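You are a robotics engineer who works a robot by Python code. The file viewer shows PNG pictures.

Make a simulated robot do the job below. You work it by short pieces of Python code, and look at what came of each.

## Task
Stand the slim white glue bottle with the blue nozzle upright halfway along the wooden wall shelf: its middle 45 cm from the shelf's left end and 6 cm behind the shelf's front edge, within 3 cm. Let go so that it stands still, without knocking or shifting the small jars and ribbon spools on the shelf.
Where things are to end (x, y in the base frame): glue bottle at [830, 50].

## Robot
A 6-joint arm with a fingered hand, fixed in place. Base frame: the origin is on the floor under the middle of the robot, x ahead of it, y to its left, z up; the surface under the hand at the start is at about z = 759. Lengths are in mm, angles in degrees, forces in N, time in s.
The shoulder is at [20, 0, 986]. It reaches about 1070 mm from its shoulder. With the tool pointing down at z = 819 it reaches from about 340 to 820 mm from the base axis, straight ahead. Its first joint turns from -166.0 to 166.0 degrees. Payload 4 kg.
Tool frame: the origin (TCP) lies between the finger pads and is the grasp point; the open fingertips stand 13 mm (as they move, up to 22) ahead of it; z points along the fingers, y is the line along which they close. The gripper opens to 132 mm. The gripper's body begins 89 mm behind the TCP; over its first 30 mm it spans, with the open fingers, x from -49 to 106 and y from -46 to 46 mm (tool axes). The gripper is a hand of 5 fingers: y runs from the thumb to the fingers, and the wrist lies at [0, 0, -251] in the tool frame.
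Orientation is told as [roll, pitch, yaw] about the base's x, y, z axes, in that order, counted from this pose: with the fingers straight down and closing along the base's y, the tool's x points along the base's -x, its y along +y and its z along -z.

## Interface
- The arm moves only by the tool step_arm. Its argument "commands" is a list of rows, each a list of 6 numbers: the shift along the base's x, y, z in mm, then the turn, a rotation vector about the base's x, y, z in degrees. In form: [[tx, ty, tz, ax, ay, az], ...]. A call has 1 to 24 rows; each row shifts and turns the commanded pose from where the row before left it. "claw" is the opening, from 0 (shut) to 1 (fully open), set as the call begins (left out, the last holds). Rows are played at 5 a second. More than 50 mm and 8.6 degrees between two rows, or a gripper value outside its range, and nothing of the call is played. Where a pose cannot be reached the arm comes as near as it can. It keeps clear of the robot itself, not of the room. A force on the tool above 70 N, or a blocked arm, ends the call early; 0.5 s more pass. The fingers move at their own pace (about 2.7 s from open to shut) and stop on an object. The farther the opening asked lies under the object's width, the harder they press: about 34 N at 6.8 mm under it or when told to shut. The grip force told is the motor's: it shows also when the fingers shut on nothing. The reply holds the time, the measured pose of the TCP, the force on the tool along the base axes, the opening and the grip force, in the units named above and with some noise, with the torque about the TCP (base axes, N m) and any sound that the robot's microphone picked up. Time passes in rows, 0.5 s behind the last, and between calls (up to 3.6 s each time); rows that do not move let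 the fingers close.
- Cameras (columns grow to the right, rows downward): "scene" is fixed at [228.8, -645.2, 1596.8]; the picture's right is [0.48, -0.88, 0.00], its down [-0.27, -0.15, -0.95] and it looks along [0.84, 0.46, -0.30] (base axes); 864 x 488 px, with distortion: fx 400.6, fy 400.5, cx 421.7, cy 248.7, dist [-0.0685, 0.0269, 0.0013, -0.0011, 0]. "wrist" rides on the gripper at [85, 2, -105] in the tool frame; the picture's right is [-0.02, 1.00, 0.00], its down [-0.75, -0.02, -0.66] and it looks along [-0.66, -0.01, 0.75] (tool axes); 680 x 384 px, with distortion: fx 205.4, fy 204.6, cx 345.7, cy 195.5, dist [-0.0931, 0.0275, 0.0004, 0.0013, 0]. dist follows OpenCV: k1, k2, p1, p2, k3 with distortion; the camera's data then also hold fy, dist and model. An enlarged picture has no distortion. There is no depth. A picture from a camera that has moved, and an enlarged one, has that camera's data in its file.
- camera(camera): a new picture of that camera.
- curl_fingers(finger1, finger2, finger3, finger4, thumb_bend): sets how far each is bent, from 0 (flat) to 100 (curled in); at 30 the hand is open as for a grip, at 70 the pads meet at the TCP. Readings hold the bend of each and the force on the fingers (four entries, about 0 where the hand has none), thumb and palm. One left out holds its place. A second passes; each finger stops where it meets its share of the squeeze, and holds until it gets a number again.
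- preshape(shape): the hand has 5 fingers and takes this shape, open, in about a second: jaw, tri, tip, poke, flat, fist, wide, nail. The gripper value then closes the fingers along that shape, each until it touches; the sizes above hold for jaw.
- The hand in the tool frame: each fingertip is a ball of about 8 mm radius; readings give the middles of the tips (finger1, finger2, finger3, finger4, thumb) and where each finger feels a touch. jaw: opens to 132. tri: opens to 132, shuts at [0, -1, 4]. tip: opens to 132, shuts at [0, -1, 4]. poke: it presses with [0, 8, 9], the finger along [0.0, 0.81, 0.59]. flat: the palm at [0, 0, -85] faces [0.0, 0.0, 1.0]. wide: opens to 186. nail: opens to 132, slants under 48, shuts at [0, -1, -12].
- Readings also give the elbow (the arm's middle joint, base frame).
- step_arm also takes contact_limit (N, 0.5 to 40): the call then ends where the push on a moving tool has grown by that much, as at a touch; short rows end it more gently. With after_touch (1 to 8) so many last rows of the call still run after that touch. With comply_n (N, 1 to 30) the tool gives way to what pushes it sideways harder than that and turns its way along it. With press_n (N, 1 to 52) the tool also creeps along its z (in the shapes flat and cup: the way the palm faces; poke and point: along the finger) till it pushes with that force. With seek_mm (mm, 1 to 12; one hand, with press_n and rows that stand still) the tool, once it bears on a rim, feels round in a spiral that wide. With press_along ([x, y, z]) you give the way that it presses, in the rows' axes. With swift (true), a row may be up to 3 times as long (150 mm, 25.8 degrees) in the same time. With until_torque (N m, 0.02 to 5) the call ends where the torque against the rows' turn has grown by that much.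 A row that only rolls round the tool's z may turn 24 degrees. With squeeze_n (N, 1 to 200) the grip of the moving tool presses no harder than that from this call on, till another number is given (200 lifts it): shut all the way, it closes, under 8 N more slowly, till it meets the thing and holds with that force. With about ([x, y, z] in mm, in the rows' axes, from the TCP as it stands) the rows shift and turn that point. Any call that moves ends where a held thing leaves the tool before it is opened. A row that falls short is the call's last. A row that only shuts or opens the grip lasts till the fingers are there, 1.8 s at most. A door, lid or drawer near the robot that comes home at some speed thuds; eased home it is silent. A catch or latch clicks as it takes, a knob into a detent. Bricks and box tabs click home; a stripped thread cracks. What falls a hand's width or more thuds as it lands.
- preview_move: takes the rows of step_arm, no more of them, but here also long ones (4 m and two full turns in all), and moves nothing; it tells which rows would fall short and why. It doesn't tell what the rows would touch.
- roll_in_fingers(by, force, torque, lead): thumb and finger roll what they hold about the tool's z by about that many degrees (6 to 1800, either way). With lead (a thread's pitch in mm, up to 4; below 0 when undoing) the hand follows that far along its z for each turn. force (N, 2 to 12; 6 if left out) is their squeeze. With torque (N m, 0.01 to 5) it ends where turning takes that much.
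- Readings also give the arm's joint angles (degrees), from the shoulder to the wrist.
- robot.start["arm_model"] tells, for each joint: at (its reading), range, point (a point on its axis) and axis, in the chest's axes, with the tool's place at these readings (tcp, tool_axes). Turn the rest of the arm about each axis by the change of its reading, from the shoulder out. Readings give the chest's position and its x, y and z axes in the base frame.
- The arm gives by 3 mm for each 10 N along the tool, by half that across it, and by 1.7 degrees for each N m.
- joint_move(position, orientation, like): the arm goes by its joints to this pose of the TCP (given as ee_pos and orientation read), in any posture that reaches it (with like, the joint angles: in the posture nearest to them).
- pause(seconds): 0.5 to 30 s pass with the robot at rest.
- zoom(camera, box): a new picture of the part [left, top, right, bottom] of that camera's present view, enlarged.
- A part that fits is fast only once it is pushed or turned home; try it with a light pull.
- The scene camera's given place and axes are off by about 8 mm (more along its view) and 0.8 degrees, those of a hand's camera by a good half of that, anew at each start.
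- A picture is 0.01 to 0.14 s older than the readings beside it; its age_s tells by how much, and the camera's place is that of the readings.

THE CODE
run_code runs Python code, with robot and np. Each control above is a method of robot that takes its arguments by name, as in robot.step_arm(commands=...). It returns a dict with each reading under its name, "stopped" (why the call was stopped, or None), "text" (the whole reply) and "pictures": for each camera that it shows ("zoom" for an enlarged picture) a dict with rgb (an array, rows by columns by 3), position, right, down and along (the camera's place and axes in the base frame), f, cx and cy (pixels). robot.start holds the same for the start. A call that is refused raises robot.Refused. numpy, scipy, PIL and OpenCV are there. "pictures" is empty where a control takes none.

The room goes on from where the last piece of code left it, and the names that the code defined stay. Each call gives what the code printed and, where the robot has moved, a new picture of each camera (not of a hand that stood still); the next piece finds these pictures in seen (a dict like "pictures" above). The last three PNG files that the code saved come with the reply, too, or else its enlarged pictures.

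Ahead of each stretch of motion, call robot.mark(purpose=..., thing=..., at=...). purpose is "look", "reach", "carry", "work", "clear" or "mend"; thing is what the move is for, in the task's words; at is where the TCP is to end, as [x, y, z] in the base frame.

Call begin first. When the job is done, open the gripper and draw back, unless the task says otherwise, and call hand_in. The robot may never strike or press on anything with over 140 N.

Request:
begin()

```text
The code runs in /workdir/runs/start0.
t: 0.0
ee_pos: [462.6, 1.7, 1236.1]
orientation: [0.0, 0.1, 0.0]
force: [-0.6, -0.3, -0.9]
moment: [0.01, 0.0, -0.01]
width: 132.0
gripper_force: 0.1
shape: jaw
bend: [30.0, 30.0, 30.0, 30.0, 30.0]
finger forces: [0.1, 0.1, 0.0, 0.0, 0.1, 0.0]
fingertips: [[35.0, 73.7, 5.0], [12.5, 74.9, 5.1], [-12.1, 73.5, 5.5], [-35.2, 74.0, 5.0], [0.7, -76.1, 2.5]]
joint angles: [-0.1, 5.8, 0.0, 82.1, -0.8, 92.1, -89.1]
elbow: [109.0, 0.9, 1435.5]
chest position: [-0.2, -0.5, 985.3]
chest axes: [[1.0, 0.0, 0.0], [0.0, 1.0, 0.0], [0.0, 0.0, 1.0]]
at 0 s; pictures: scene, wrist
```

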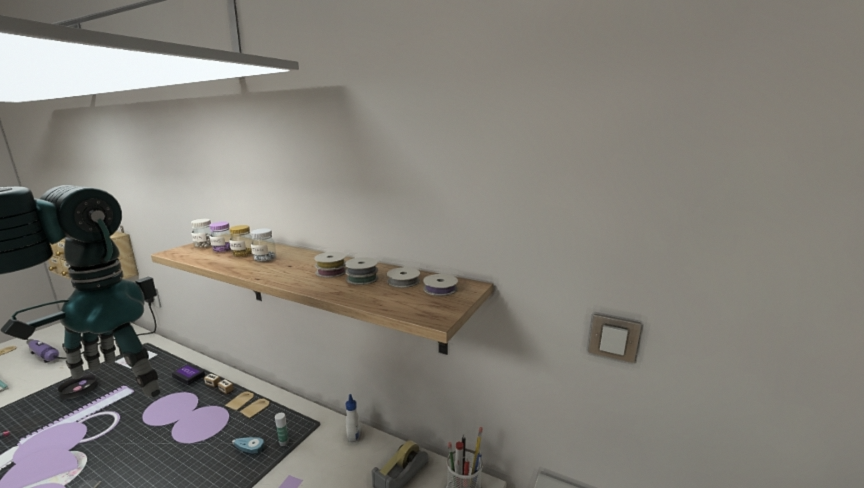

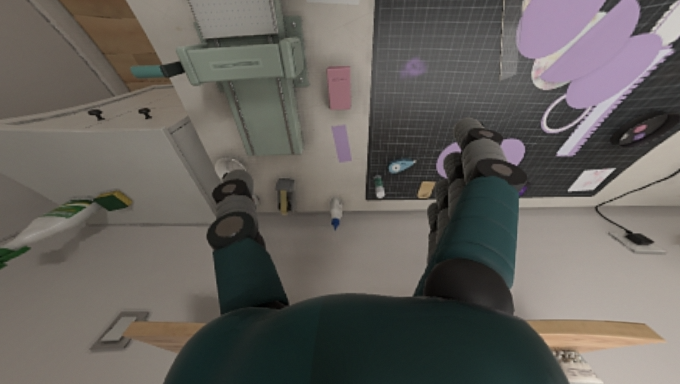

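```python
import json
print(robot.start.keys())
for k,v in robot.start.items():
    if k not in('pictures','text'): print(k,v)
for c,p in robot.start['pictures'].items():
    print(c,{k:(v if k!='rgb' else v.shape) for k,v in p.items()})
z1=robot.zoom(camera='scene',box=[300,370,420,470])
z2=robot.zoom(camera='scene',box=[130,190,520,380])
z3=robot.zoom(camera='wrist',box=[270,160,410,250])
for z in (z1,z2,z3):
    print({k:(v if k!='rgb' else v.shape) for k,v in z['pictures']['zoom'].items()})
```

```text
dict_keys(['stopped', 'text', 't', 'ee_pos', 'orientation', 'force', 'moment', 'width', 'gripper_force', 'shape', 'bend', 'finger forces', 'fingertips', 'joint angles', 'elbow', 'chest position', 'chest axes', 'pictures', 'arm_model'])
stopped None
t 0.0
ee_pos [462.6, 1.7, 1236.1]
orientation [0.0, 0.1, 0.0]
force [-0.6, -0.3, -0.9]
moment [0.01, 0.0, -0.01]
width 132.0
gripper_force 0.1
shape jaw
bend [30.0, 30.0, 30.0, 30.0, 30.0]
finger forces [0.1, 0.1, 0.0, 0.0, 0.1, 0.0]
fingertips [[35.0, 73.7, 5.0], [12.5, 74.9, 5.1], [-12.1, 73.5, 5.5], [-35.2, 74.0, 5.0], [0.7, -76.1, 2.5]]
joint angles [-0.1, 5.8, 0.0, 82.1, -0.8, 92.1, -89.1]
elbow [109.0, 0.9, 1435.5]
chest position [-0.2, -0.5, 985.3]
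chest axes [[1.0, 0.0, 0.0], [0.0, 1.0, 0.0], [0.0, 0.0, 1.0]]
arm_model {'at': [-0.05, 5.81, 0.0, 82.14, -0.84, 92.05, -89.11], 'range': [[-164.0, 164.0], [-84.0, 118.0], [0.0, 0.0], [2.0, 147.0], [-84.0, 84.0], [-115.0, 115.0], [-172.0, 172.0]], 'point': [[20.0, 0.0, -176.1], [20.0, 0.0, 0.0], [33.8, 0.0, 135.7], [106.1, 0.1, 448.3], [377.7, 0.3, 498.4], [461.7, 1.6, 501.4], [461.7, 1.6, 431.4]], 'axis': [[0.0, 0.0, -1.0], [-0.0009, 1.0, 0.0], [0.0, 0.0, 0.0], [-0.0009, 1.0, 0.0], [0.0358, 0.0, -0.9994], [-0.0155, 0.9999, -0.0005], [0.0, -0.0005, -1.0]], 'slides': [False, False, False, False, False, False, False], 'tcp': [461.7, 1.5, 250.1], 'tool_axes': [[-1.0, 0.0001, 0.0], [0.0001, 1.0, -0.0005], [0.0, -0.0005, -1.0]]}
scene {'position': array([ 228.8, -645.2, 1596.8]), 'right': array([ 0.4806, -0.8769,  0.    ]), 'down': array([-0.2655, -0.1455, -0.9531]), 'along': array([ 0.8358,  0.458 , -0.3027]), 'f': 400.6, 'cx': 421.7, 'cy': 248.7, 'fy': 400.5, 'dist': array([-0.0685,  0.0269,  0.0013, -0.0011,  0.    ]), 'model': 'radial', 'age_s': 0.105, 'rgb': (488, 864, 3)}
wrist {'position': array([ 375.3,    3.7, 1340. ]), 'right': array([ 2.060e-02,  9.998e-01, -3.000e-04]), 'down': array([ 0.752 , -0.0153,  0.659 ]), 'along': array([ 0.6588, -0.0137, -0.7522]), 'f': 205.4, 'cx': 345.7, 'cy': 195.5, 'fy': 204.6, 'dist': array([-0.0931,  0.0275,  0.0004,  0.0013,  0.    ]), 'model': 'radial', 'age_s': 0.096, 'rgb': (384, 680, 3)}
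{'position': array([ 228.8, -645.2, 1596.8]), 'right': array([ 0.4806, -0.8769,  0.    ]), 'down': array([-0.2655, -0.1455, -0.9531]), 'along': array([ 0.8358,  0.458 , -0.3027]), 'f': 1871.4, 'cx': 725.6, 'cy': -569.6, 'age_s': 0.105, 'rgb': (486, 864, 3)}
{'position': array([ 228.8, -645.2, 1596.8]), 'right': array([ 0.4806, -0.8769,  0.    ]), 'down': array([-0.2655, -0.1455, -0.9531]), 'along': array([ 0.8358,  0.458 , -0.3027]), 'f': 864.6, 'cx': 649.3, 'cy': 162.8, 'age_s': 0.105, 'rgb': (486, 864, 3)}
{'position': array([ 375.3,    3.7, 1340. ]), 'right': array([ 2.060e-02,  9.998e-01, -3.000e-04]), 'down': array([ 0.752 , -0.0153,  0.659 ]), 'along': array([ 0.6588, -0.0137, -0.7522]), 'f': 858.0, 'cx': 365.1, 'cy': 151.5, 'age_s': 0.096, 'rgb': (385, 680, 3)}
at 0 s; pictures: 002_zoom.png, 003_zoom.png, 004_zoom.png
```

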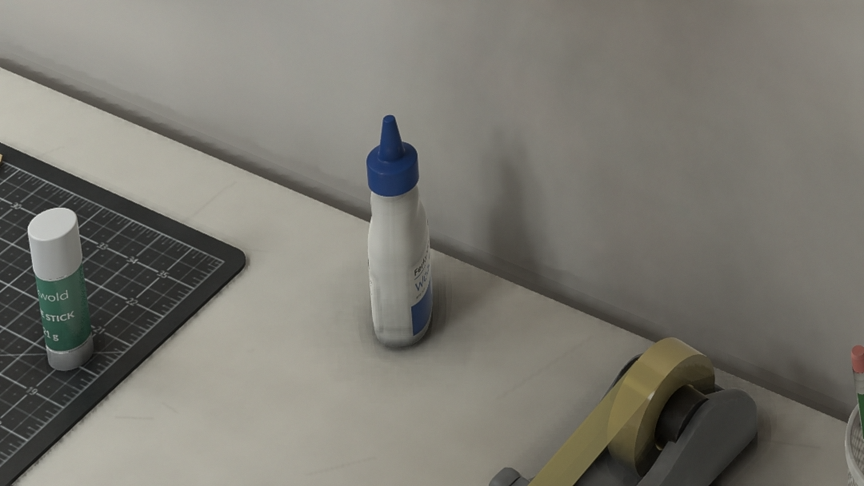

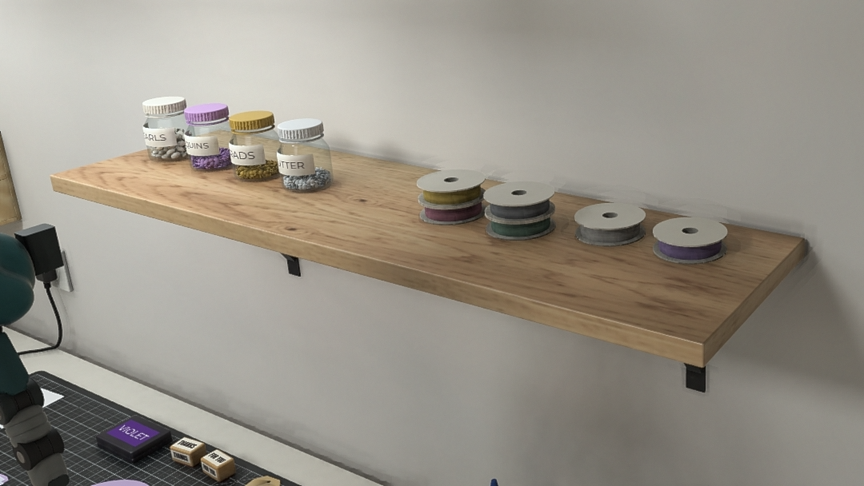

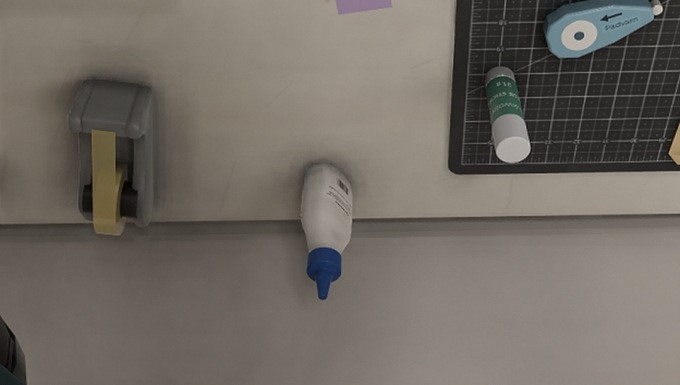

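```python
import cv2
from PIL import Image
def ray(p,u,v):
    if 'dist' in p and p.get('dist') is not None:
        K=np.array([[p['f'],0,p['cx']],[0,p.get('fy',p['f']),p['cy']],[0,0,1]])
        x,y=cv2.undistortPointsIter(np.array([[[u,v]]],float),K,np.array(p['dist']),None,None,(3,100,1e-9))[0,0]
    else:
        x,y=(u-p['cx'])/p['f'],(v-p['cy'])/p['f']
    d=np.array(p['along'])+x*np.array(p['right'])+y*np.array(p['down'])
    return np.array(p['position'],float),d/np.linalg.norm(d)
def proj(p,P):
    q=np.array(P,float)-p['position']
    c=np.array([q@p['right'],q@p['down'],q@p['along']])
    if p.get('dist') is not None:
        K=np.array([[p['f'],0,p['cx']],[0,p.get('fy',p['f']),p['cy']],[0,0,1]])
        return cv2.projectPoints(c[None],np.zeros(3),np.zeros(3),K,np.array(p['dist']))[0].ravel()
    return np.array([p['cx']+p['f']*c[0]/c[2],p['cy']+p['f']*c[1]/c[2]])
def tri(*rs):
    A=np.zeros((3,3));b=np.zeros(3)
    for o,d in rs:
        M=np.eye(3)-np.outer(d,d);A+=M;b+=M@o
    P=np.linalg.solve(A,b)
    return P.round(1),[round(float(np.linalg.norm(np.cross(P-o,d))),1) for o,d in rs]
def onp(r,ax,val):
    o,d=r;return (o+d*(val-o[ax])/d[ax]).round(1)
Z1,Z2,Z3=[z['pictures']['zoom'] for z in(z1,z2,z3)]
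S0=robot.start['pictures']['scene'];W0=robot.start['pictures']['wrist']
print('tip',tri(ray(Z1,389,117),ray(Z3,323,297)))
print('cap top',tri(ray(Z1,391,154),ray(Z3,323.5,271)))
print('stick top',tri(ray(Z1,52,222),ray(Z3,513,150)))
print('mat corner',tri(ray(Z1,246,260),ray(Z3,450,172)))
print('base s',onp(ray(Z1,402,330),2,759),'w',onp(ray(Z3,327,182),2,759))
z4=robot.zoom(camera='wrist',box=[80,290,240,380]);z5=robot.zoom(camera='wrist',box=[520,290,680,380])
z6=robot.zoom(camera='scene',box=[400,260,520,370])
```

```text
tip (array([927.2, -41.6, 893.8]), [3.0, 3.0])
cap top (array([925.8, -42. , 868.3]), [3.9, 3.9])
stick top (array([809.3, 107.7, 848.8]), [2.3, 2.3])
mat corner (array([917.3,  71.5, 754.6]), [1.8, 1.8])
base s [917.1 -50.9 759. ] w [921.1 -43.1 759. ]
at 0 s; pictures: 005_zoom.png, 006_zoom.png, 007_zoom.png
```

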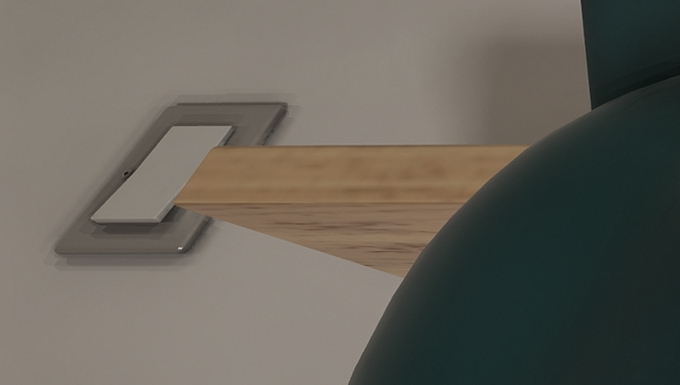

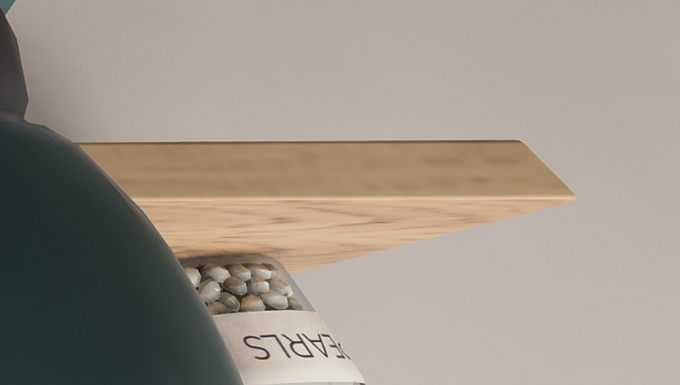

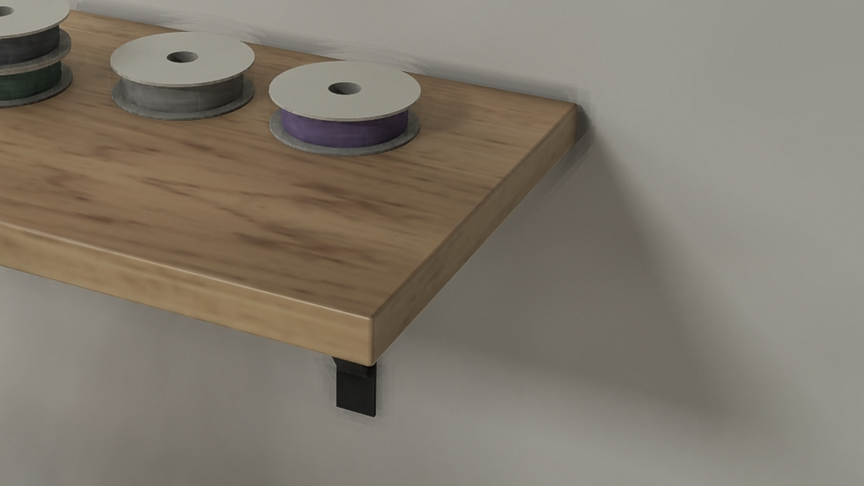

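```python
Z4,Z5,Z6=[z['pictures']['zoom'] for z in(z4,z5,z6)]
print('R top',tri(ray(Z6,372,317),ray(Z4,174,204)))
print('R bot',tri(ray(Z6,372,365),ray(Z4,213,146)))
print('L top',tri(ray(Z2,50,175),ray(Z5,576,197)))
print('L bot',tri(ray(Z2,53,190),ray(Z5,520,140)))
for x in (770,):
    print(onp(ray(Z6,372,317),0,x),onp(ray(Z4,174,204),0,x),onp(ray(Z2,50,175),0,x),onp(ray(Z5,576,197),0,x))
z7=robot.zoom(camera='scene',box=[0,170,200,420])
z8=robot.zoom(camera='scene',box=[250,360,520,488])
z9=robot.zoom(camera='wrist',box=[150,0,450,230])
```

```text
R top (array([ 772.2, -395.5, 1256.6]), [3.2, 3.2])
R bot (array([ 771.6, -396.1, 1235.8]), [3.6, 3.6])
L top (array([ 766.4,  499.6, 1255.4]), [1.2, 1.2])
L bot (array([ 766.1,  499.6, 1235.4]), [1.5, 1.5])
[ 770.  -396.4 1261.6] [ 770.  -395.4 1253.9] [ 770.   508.7 1253.9] [ 770.   503.2 1253.6]
at 0 s; pictures: 008_zoom.png, 009_zoom.png, 010_zoom.png
```

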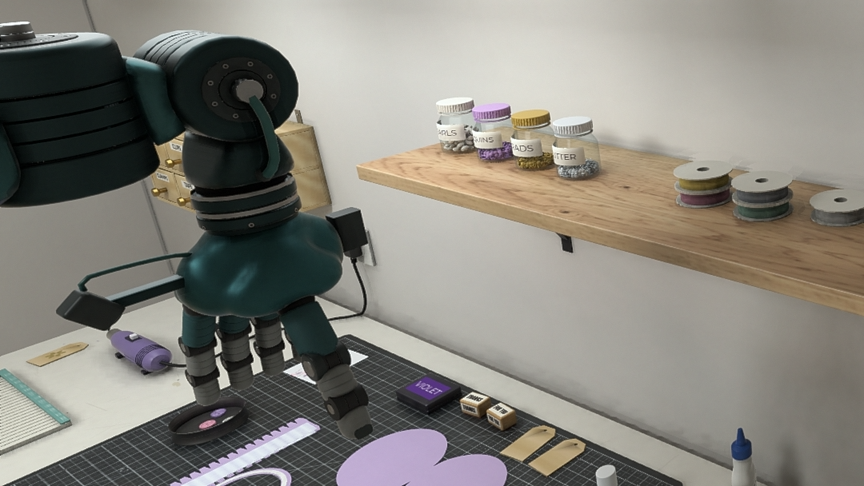

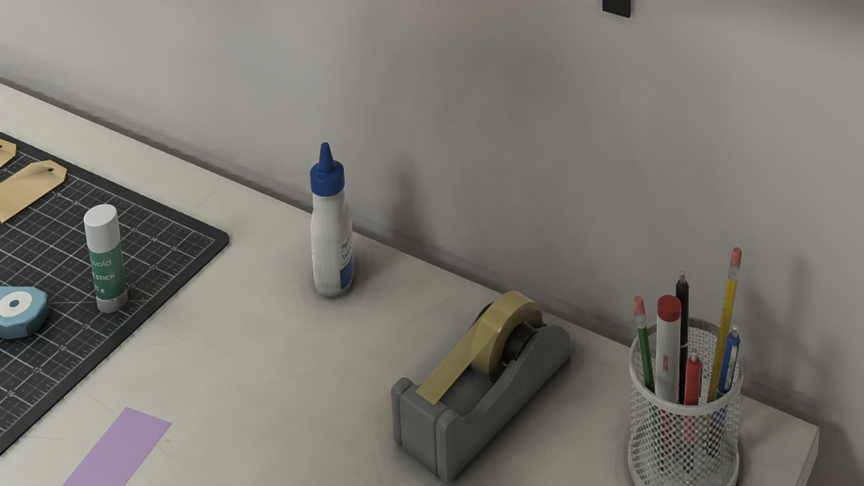

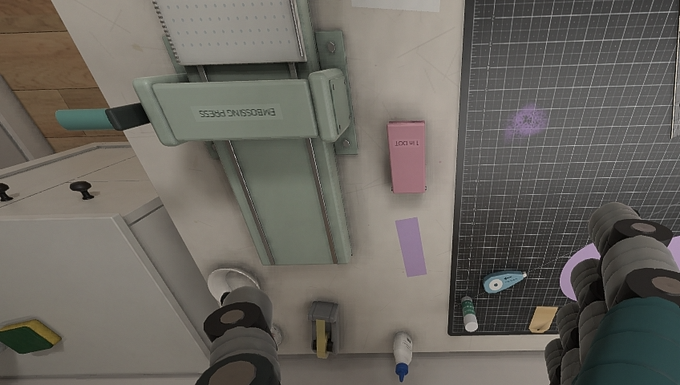

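```python
Z7,Z8,Z9=[z['pictures']['zoom'] for z in(z7,z8,z9)]
print('tape near top corners',onp(ray(Z3,152,90),2,800),onp(ray(Z8,400,380),2,800), tri(ray(Z3,150,100),ray(Z8,400,382)))
print('tape roll top',tri(ray(Z3,107,215),ray(Z8,505,297)))
for n,(u,v) in dict(jar=(305,182),spool=(452,214),backR=(806,238)).items(): print(n,onp(ray(Z2,u,v),2,1259))
print('punch',onp(ray(Z9,408,192),2,790),onp(ray(Z9,408,122),2,790))
print('press',onp(ray(Z9,350,263),2,780),onp(ray(Z9,345,70),2,880),onp(ray(Z9,340,140),2,880))
for x in (500,600,700,800): print('lamp corner',onp(ray(S0,298,68),0,x))
za=robot.zoom(camera='scene',box=[315,388,390,450])
zb=robot.zoom(camera='wrist',box=[310,192,365,234])
for z in(za,zb): print({k:(v if k!='rgb' else v.shape) for k,v in z['pictures']['zoom'].items()})
```

```text
tape near top corners [ 780.5 -172.6  800. ] [ 832.3 -184.   800. ] (array([ 820.5, -183.3,  787.1]), [16.0, 16.0])
tape roll top (array([ 907.8, -229.8,  824.3]), [9.4, 9.4])
jar [ 894.8  193.4 1259. ]
spool [ 897.   -34.3 1259. ]
backR [1017.1 -394.3 1259. ]
punch [554.  -15.2 790. ] [454.3 -11.3 790. ]
press [ 691.8 -136.8  780. ] [390.3 -78.  880. ] [459.  -96.1 880. ]
lamp corner [ 500.  -376.1 1642.6]
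lamp corner [ 600.  -276.8 1659.4]
lamp corner [ 700.  -177.6 1676.3]
lamp corner [ 800.   -78.3 1693.2]
{'position': array([ 228.8, -645.2, 1596.8]), 'right': array([ 0.4806, -0.8769,  0.    ]), 'down': array([-0.2655, -0.1455, -0.9531]), 'along': array([ 0.8358,  0.458 , -0.3027]), 'f': 3018.5, 'cx': 960.8, 'cy': -1057.2, 'age_s': 0.105, 'rgb': (486, 864, 3)}
{'position': array([ 375.3,    3.7, 1340. ]), 'right': array([ 2.060e-02,  9.998e-01, -3.000e-04]), 'down': array([ 0.752 , -0.0153,  0.659 ]), 'along': array([ 0.6588, -0.0137, -0.7522]), 'f': 1684.6, 'cx': 407.9, 'cy': 47.4, 'age_s': 0.096, 'rgb': (385, 680, 3)}
at 0 s; pictures: 011_zoom.png, 012_zoom.png
```

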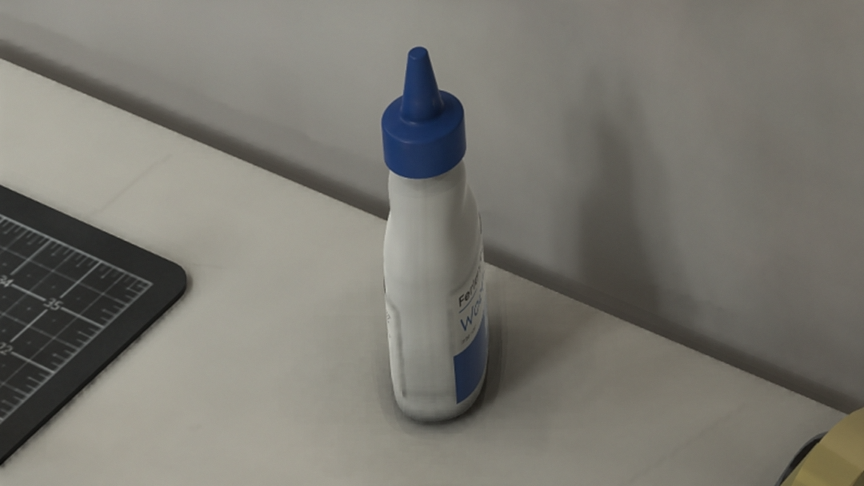

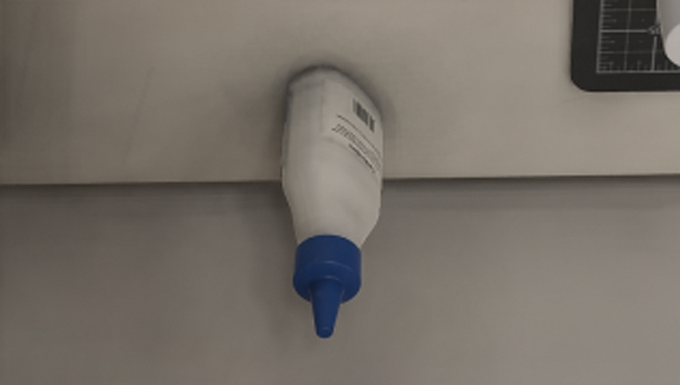

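```python
from scipy.spatial.transform import Rotation as Ro
from scipy.interpolate import CubicSpline
R0=np.diag([-1.,1,-1])
def Rrel(tilt,yaw): return Ro.from_euler('xyz',[0,-(90-tilt),yaw],degrees=True)
def axes(tilt,yaw): return Rrel(tilt,yaw).as_matrix()@R0
cmd=dict(p=np.array(robot.start['ee_pos']),R=Ro.from_euler('xyz',robot.start['orientation'],degrees=True))
def rows_for(poses,c=None):
    c=c or cmd;p,R=c['p'],c['R'];out=[]
    for q,Q in poses:
        out.append(list(np.array(q)-p)+list((Q*R.inv()).as_rotvec(degrees=True)));p,R=np.array(q,float),Q
    return [[round(float(x),3) for x in r] for r in out]
def ease(n,a=0.25,b=0.25):
    t=(np.arange(n)+.5)/n
    v=np.minimum(1,np.minimum(t/a if a else 1,(1-t)/b if b else 1))*0.88+0.12
    return np.cumsum(v)/v.sum()
def bez(P,s):
    P=[np.array(x,float) for x in P]
    def f(t):
        Q=P
        while len(Q)>1: Q=[(1-t)*a+t*b for a,b in zip(Q,Q[1:])]
        return Q[0]
    T=np.linspace(0,1,400);X=np.array([f(t) for t in T]);L=np.r_[0,np.cumsum(np.linalg.norm(np.diff(X,axis=0),axis=1))]
    return [f(np.interp(x*L[-1],L,T)) for x in s]
def show(r):
    for k in('stopped','t','ee_pos','orientation','force','moment','width','gripper_force','bend','finger forces','fingertips','joint angles','elbow'): print(k,r.get(k))
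TILT,YAW=35,28
G=np.array([924,-43,814.]);tz=axes(TILT,YAW)[:,2]
pre=G-130*tz
s=ease(17)
pos=bez([cmd['p'],cmd['p']+[100,-50,-110],pre-130*tz,pre],s)
poses1=[(p,Rrel(90+(TILT-90)*x,YAW*x)) for p,x in zip(pos,s)]
rows1=rows_for(poses1)
print(pre,np.linalg.norm(np.array(rows1)[:,:3],axis=1).round(),np.linalg.norm(np.array(rows1)[:,3:],axis=1).round(1))
print(robot.preview_move(commands=rows1)['text'])
full=[(pre,Rrel(TILT,YAW)),(G,Rrel(TILT,YAW)),([680,-30,950],Rrel(TILT,20)),([680,30,1340],Rrel(TILT,5)),([830,50,1345],Rrel(TILT,3)),([830,50,1308],Rrel(TILT,3))]
print(robot.preview_move(commands=rows_for(full))['text'])
print('tape corner',tri(ray(Z3,148,133),ray(Z8,400,382)),onp(ray(Z3,152,90),2,759))
print('desk back',onp(ray(Z3,400,218),2,757),'shadow line',onp(ray(S0,343,86),0,1000))
```

```text
[829.97511766 -92.99391675 888.56493673] [ 9. 17. 25. 33. 39. 39. 39. 39. 39. 39. 39. 39. 39. 33. 25. 17.  9.] [1.1 2.  3.  3.9 4.6 4.6 4.7 4.6 4.6 4.6 4.6 4.6 4.6 3.9 3.  2.  1. ]
every row is in reach
fingertips at the last pose, as now bent (base frame): [[780.0, -35.0, 857.0], [792.0, -29.0, 875.0], [804.0, -23.0, 895.0], [815.0, -17.0, 914.0], [867.0, -159.0, 886.0]]
every row is in reach
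fingertips at the last pose, as now bent (base frame): [[809.0, 123.0, 1276.0], [823.0, 124.0, 1295.0], [836.0, 124.0, 1314.0], [849.0, 125.0, 1333.0], [836.0, -26.0, 1306.0]]
tape corner (array([ 829.1, -185. ,  798.2]), [2.4, 2.4]) [ 811.2 -185.9  759. ]
desk back [972.3  25.1 757. ] shadow line [1000.   -16.7 1678.6]
at 0 s; pictures: scene, wrist
```

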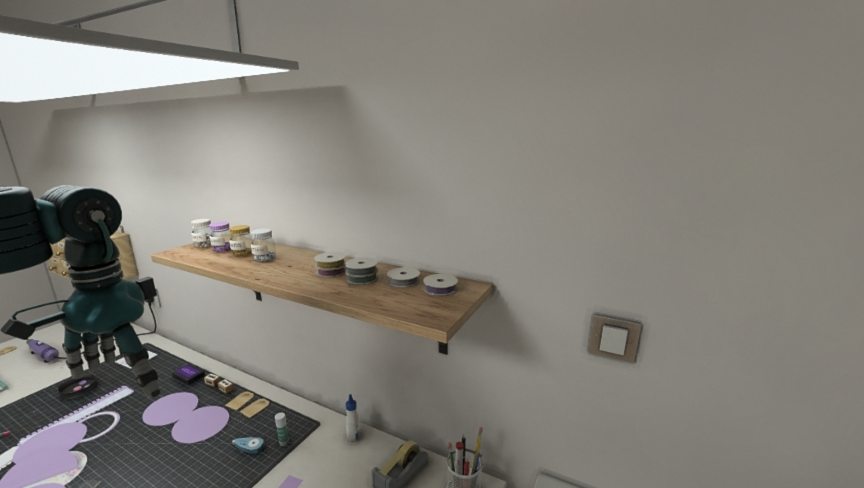

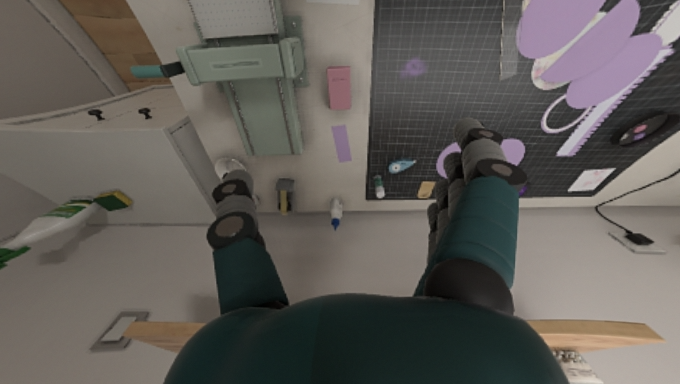

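```python
def go(poses,**kw):
    r=robot.step_arm(commands=rows_for(poses),**kw)
    cmd['p'],cmd['R']=np.array(poses[-1][0],float),poses[-1][1]
    show(r);return r
robot.mark(purpose='reach',thing='glue bottle',at=G.tolist())
r1=go(poses1,claw=0.68)
```

```text
stopped None
t 4.0
ee_pos [828.7, -92.8, 889.8]
orientation [0.3, -55.0, 27.6]
force [1.3, 0.3, 0.3]
moment [0.05, 0.01, 0.02]
width 89.1
gripper_force 0.1
bend [43.0, 43.0, 43.0, 43.0, 43.0]
finger forces [0.1, 0.1, 0.0, 0.0, 0.1, 0.1]
fingertips [[34.8, 51.3, 4.6], [11.6, 52.1, 5.2], [-12.2, 53.3, 4.5], [-35.2, 51.3, 4.5], [0.1, -55.4, 3.0]]
joint angles [21.4, 51.4, 0.0, 82.3, -38.5, 2.7, -121.4]
elbow [373.4, -140.0, 1236.4]
at 4 s; pictures: scene, wrist
```

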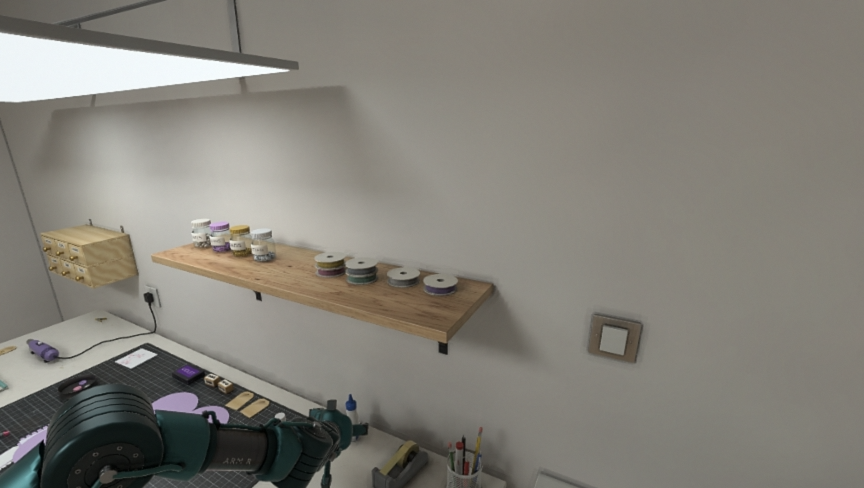

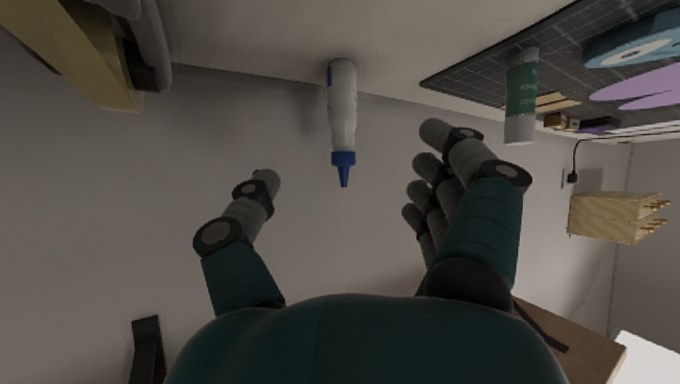

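```python
W1=seen['wrist']
zc=robot.zoom(camera='wrist',box=[230,45,460,200]);ZC=zc['pictures']['zoom']
print({k:(v if k!='rgb' else v.shape) for k,v in ZC.items()})
im=Image.fromarray(ZC['rgb']).resize((1360,770),Image.LANCZOS);im=im.point(lambda v:min(255,int(v*1.7)));im.save('c.png')
```

```text
{'position': array([ 709.3, -153. ,  877.8]), 'right': array([-0.4567,  0.8894,  0.0211]), 'down': array([-0.0853, -0.0674,  0.9941]), 'along': array([0.8856, 0.4521, 0.1066]), 'f': 474.1, 'cx': 342.9, 'cy': 374.0, 'age_s': 0.119, 'rgb': (385, 680, 3)}
at 4 s; pictures: c.png
```

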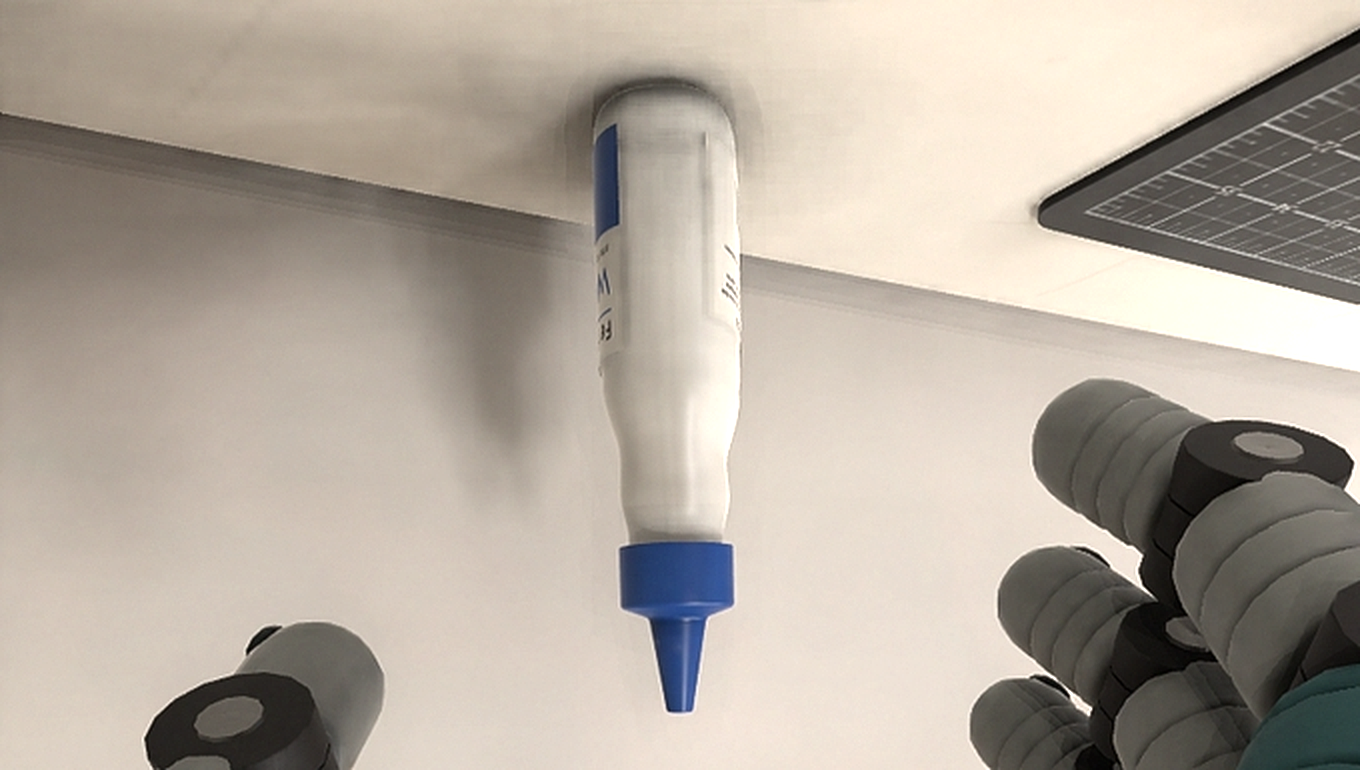

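```python
ZA=za['pictures']['zoom'];ZB=zb['pictures']['zoom']
rc=ray(ZC,680/2,712/2)
print('tip all',tri(rc,ray(ZA,418,51),ray(ZB,324,333)))
print('tip wrist only',tri(rc,ray(ZB,324,333)))
print('mat corner',tri(ray(ZC,1038/2,215/2),ray(Z3,451,171)))
print('base near',onp(ray(ZC,662/2,82/2),2,757),onp(ray(ZB,315,68),2,757),tri(ray(ZC,662/2,84/2),ray(ZB,312,70)))
B=np.array([925,-42,0])
for v in (82,130,355,400,450,545,608,712):
    o,d=ray(ZC,335,v/2); t=np.linalg.norm((B-o)[:2])/np.linalg.norm(d[:2]); t2=(np.linalg.norm((B-o)[:2])-22)/np.linalg.norm(d[:2]);print(v,(o+d*t).round(1),(o+d*t2).round(1))
Rm=Ro.from_euler('xyz',r1['orientation'],degrees=True).as_matrix()@R0
for f in r1['fingertips']: print(proj(ZC,np.array(r1['ee_pos'])+Rm@f)*2)
```

```text
tip all (array([926.6, -42.6, 894.4]), [0.8, 2.8, 3.1])
tip wrist only (array([923.9, -43.5, 893.7]), [1.4, 1.4])
mat corner (array([915.9,  71.4, 755.3]), [2.3, 2.3])
base near [904.5 -55.7 757. ] [897.8 -50.4 757. ] (array([904.2, -53.6, 754.9]), [2.8, 2.8])
82 [925.5 -43.1 743.5] [905.9 -53.  755.7]
130 [925.7 -43.3 754.3] [906.  -53.2 765.5]
355 [926.2 -44.3 806.4] [906.5 -54.2 812.9]
400 [926.3 -44.6 817.1] [906.6 -54.4 822.6]
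450 [926.4 -44.8 829.1] [906.7 -54.6 833.6]
545 [926.7 -45.3 852.4] [906.9 -55.1 854.7]
608 [926.8 -45.6 868.1] [907.1 -55.3 869. ]
712 [927.1 -46.1 894.4] [907.3 -55.8 892.9]
[1099.60481029  478.74972532]
[1059.04584179  635.93603921]
[1031.33620506  767.76140352]
[989.71182068 868.68364039]
[297.84482963 724.27213388]
at 4 s; pictures: none, as the robot has not moved
```

```python
h=np.array([np.cos(np.radians(YAW)),np.sin(np.radians(YAW)),0])
G=np.array([924.5,-43,808.5])-4*h+np.array([-h[1],h[0],0])*1.0
robot.mark(purpose='reach',thing='glue bottle',at=G.round(1).tolist())
s=ease(7,0.25,0.5)
poses2=[(cmd['p']+(G-cmd['p'])*x,Rrel(TILT,YAW)) for x in s]
r2=go(poses2)
```

```text
stopped None
t 5.8
ee_pos [920.7, -42.6, 809.8]
orientation [0.4, -55.0, 27.7]
force [-0.7, 0.3, -0.6]
moment [0.05, 0.0, 0.0]
width 89.1
gripper_force 0.1
bend [43.0, 43.0, 43.0, 43.0, 43.0]
finger forces [0.0, 0.1, 0.1, 0.1, 0.1, 0.0]
fingertips [[34.8, 51.3, 4.6], [11.6, 52.1, 5.2], [-12.2, 53.3, 4.5], [-35.2, 51.3, 4.5], [0.1, -55.4, 3.0]]
joint angles [14.7, 66.7, 0.0, 60.6, -33.9, 5.3, -114.1]
elbow [440.3, -112.0, 1127.1]
at 6 s; pictures: scene, wrist
```

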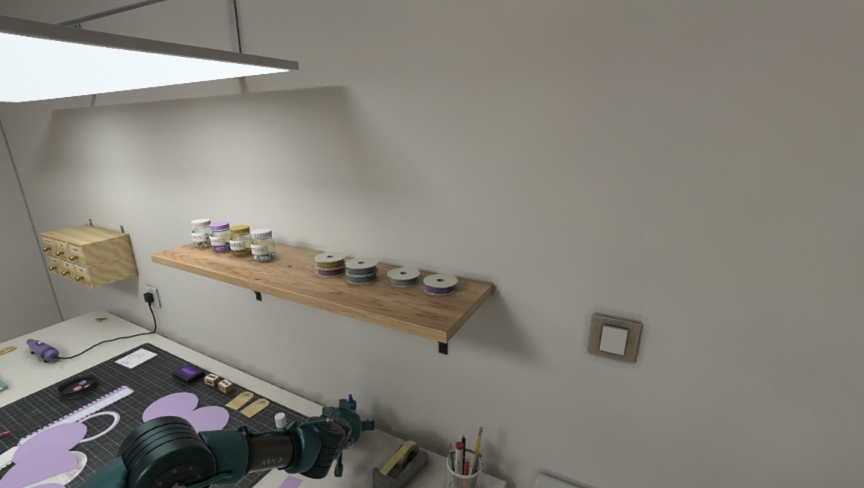

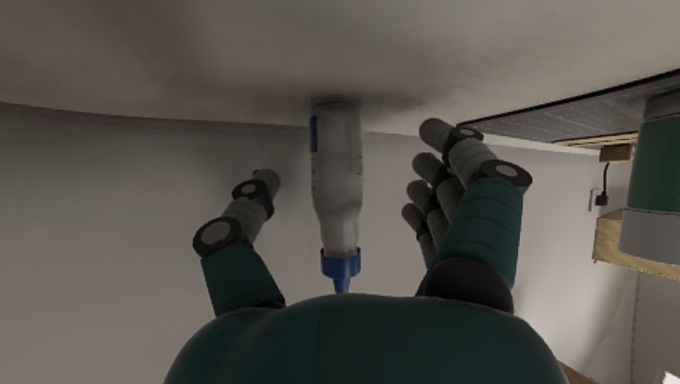

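```python
zd=robot.zoom(camera='wrist',box=[170,80,530,300]);ZD=zd['pictures']['zoom']
Image.fromarray(ZD['rgb']).resize((1360,770),Image.LANCZOS).point(lambda v:min(255,int(v*2))).save('before.png')
ty=axes(TILT,YAW)[:,1]
G2=G-2.5*ty
r3=go([(G2,Rrel(TILT,YAW))]*7,claw=0.0,squeeze_n=14)
print(r3['text'])
ze=robot.zoom(camera='wrist',box=[170,80,530,300]);ZE=ze['pictures']['zoom']
Image.fromarray(ZE['rgb']).resize((1360,770),Image.LANCZOS).point(lambda v:min(255,int(v*2))).save('after.png')
```

```text
stopped None
t 7.8
ee_pos [921.4, -45.7, 809.4]
orientation [0.4, -55.0, 27.6]
force [1.2, -0.3, -0.7]
moment [-0.04, 0.02, 0.04]
width 48.1
gripper_force 0.0
bend [58.0, 58.0, 58.0, 58.0, 53.0]
finger forces [0.0, 0.0, 0.1, 0.0, 0.0, 0.0]
fingertips [[35.7, 28.4, 4.9], [12.0, 27.9, 4.4], [-11.4, 27.9, 5.0], [-34.7, 28.6, 4.6], [-0.6, -39.4, 2.8]]
joint angles [14.9, 66.9, 0.0, 60.2, -34.0, 5.5, -114.1]
elbow [439.9, -109.5, 1127.6]
t: 7.8
ee_pos: [921.4, -45.7, 809.4]
orientation: [0.4, -55.0, 27.6]
force: [1.2, -0.3, -0.7]
mean force: [0.08, -0.12, 0.28]
moment: [-0.04, 0.02, 0.04]
width: 48.1
gripper_force: 0.0
shape: jaw
bend: [58.0, 58.0, 58.0, 58.0, 53.0]
finger forces: [0.0, 0.0, 0.1, 0.0, 0.0, 0.0]
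fingertips: [[35.7, 28.4, 4.9], [12.0, 27.9, 4.4], [-11.4, 27.9, 5.0], [-34.7, 28.6, 4.6], [-0.6, -39.4, 2.8]]
joint angles: [14.9, 66.9, 0.0, 60.2, -34.0, 5.5, -114.1]
elbow: [439.9, -109.5, 1127.6]
joints allow a turn about the tool's z of: [280.0, -50.0]
chest position: [-0.2, -0.5, 985.3]
chest axes: [[1.0, 0.0, 0.0], [0.0, 1.0, 0.0], [0.0, 0.0, 1.0]]
at 8 s; pictures: scene, wrist, before.png, after.png
```

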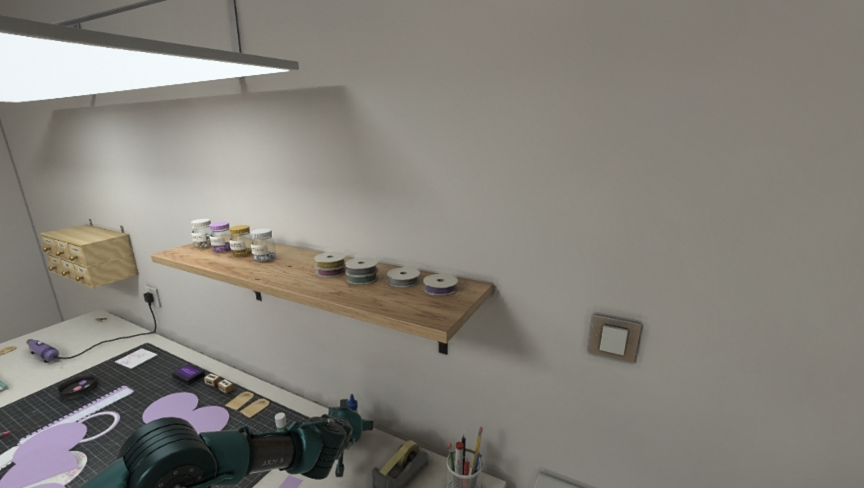

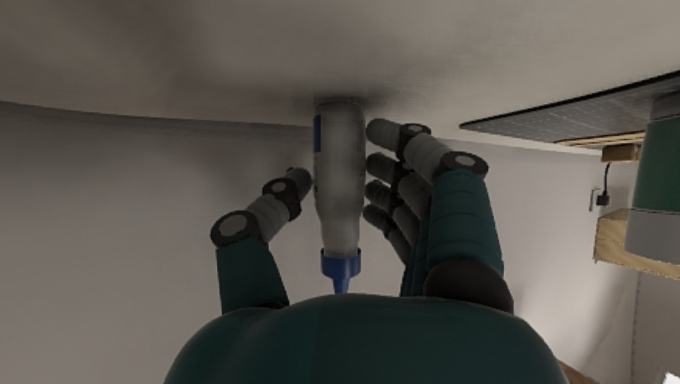

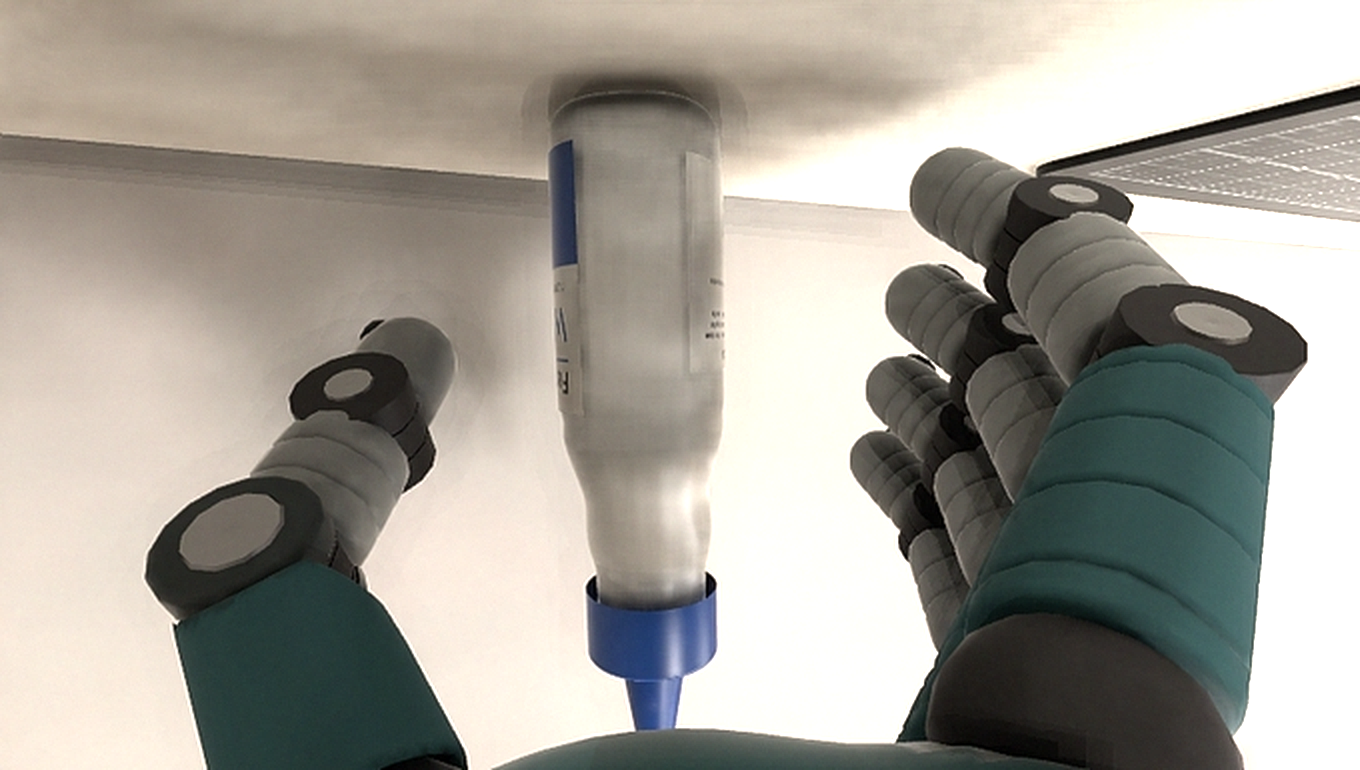

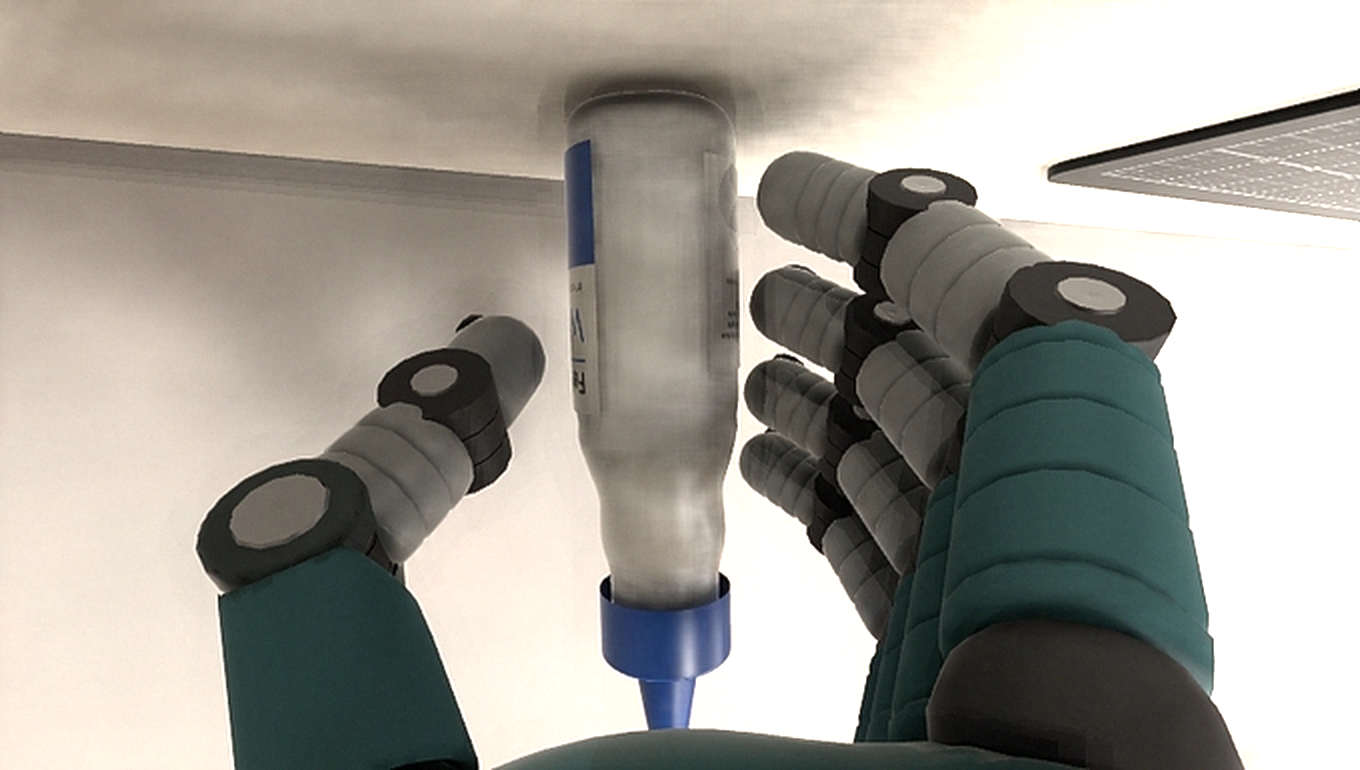

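```python
r4=go([(G2,Rrel(TILT,YAW))]*3)
print(r4['text'])
ze=robot.zoom(camera='wrist',box=[170,80,530,300]);ZE=ze['pictures']['zoom']
Image.fromarray(ZE['rgb']).resize((1360,770),Image.LANCZOS).point(lambda v:min(255,int(v*2))).save('after.png')
```

```text
stopped None
t 9.5
ee_pos [921.4, -45.8, 809.5]
orientation [0.4, -55.0, 27.6]
force [-0.3, 0.2, 0.5]
moment [-0.04, 0.03, -0.03]
width 28.3
gripper_force 10.4
bend [66.0, 64.0, 64.0, 68.0, 58.0]
finger forces [2.2, 1.7, 1.9, 2.0, 8.2, 0.1]
fingertips [[34.9, 14.4, 4.9], [12.2, 17.9, 5.2], [-12.4, 19.7, 5.5], [-34.6, 11.6, 4.7], [-0.2, -28.2, 2.9]]
joint angles [14.9, 66.9, 0.0, 60.2, -34.0, 5.6, -114.1]
elbow [439.9, -109.5, 1127.6]
t: 9.5
ee_pos: [921.4, -45.8, 809.5]
orientation: [0.4, -55.0, 27.6]
force: [-0.3, 0.2, 0.5]
mean force: [0.19, 0.1, 0.13]
moment: [-0.04, 0.03, -0.03]
width: 28.3
gripper_force: 10.4
shape: jaw
bend: [66.0, 64.0, 64.0, 68.0, 58.0]
finger forces: [2.2, 1.7, 1.9, 2.0, 8.2, 0.1]
fingertips: [[34.9, 14.4, 4.9], [12.2, 17.9, 5.2], [-12.4, 19.7, 5.5], [-34.6, 11.6, 4.7], [-0.2, -28.2, 2.9]]
touch: [[32.8, 9.2, 7.3], [10.9, 12.2, 5.5], [-11.8, 11.8, 4.7], [-30.3, 7.8, 2.7], [-0.5, -20.4, 2.3]]
joint angles: [14.9, 66.9, 0.0, 60.2, -34.0, 5.6, -114.1]
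elbow: [439.9, -109.5, 1127.6]
joints allow a turn about the tool's z of: [280.0, -50.0]
chest position: [-0.2, -0.5, 985.3]
chest axes: [[1.0, 0.0, 0.0], [0.0, 1.0, 0.0], [0.0, 0.0, 1.0]]
at 10 s; pictures: scene, wrist, after.png
```

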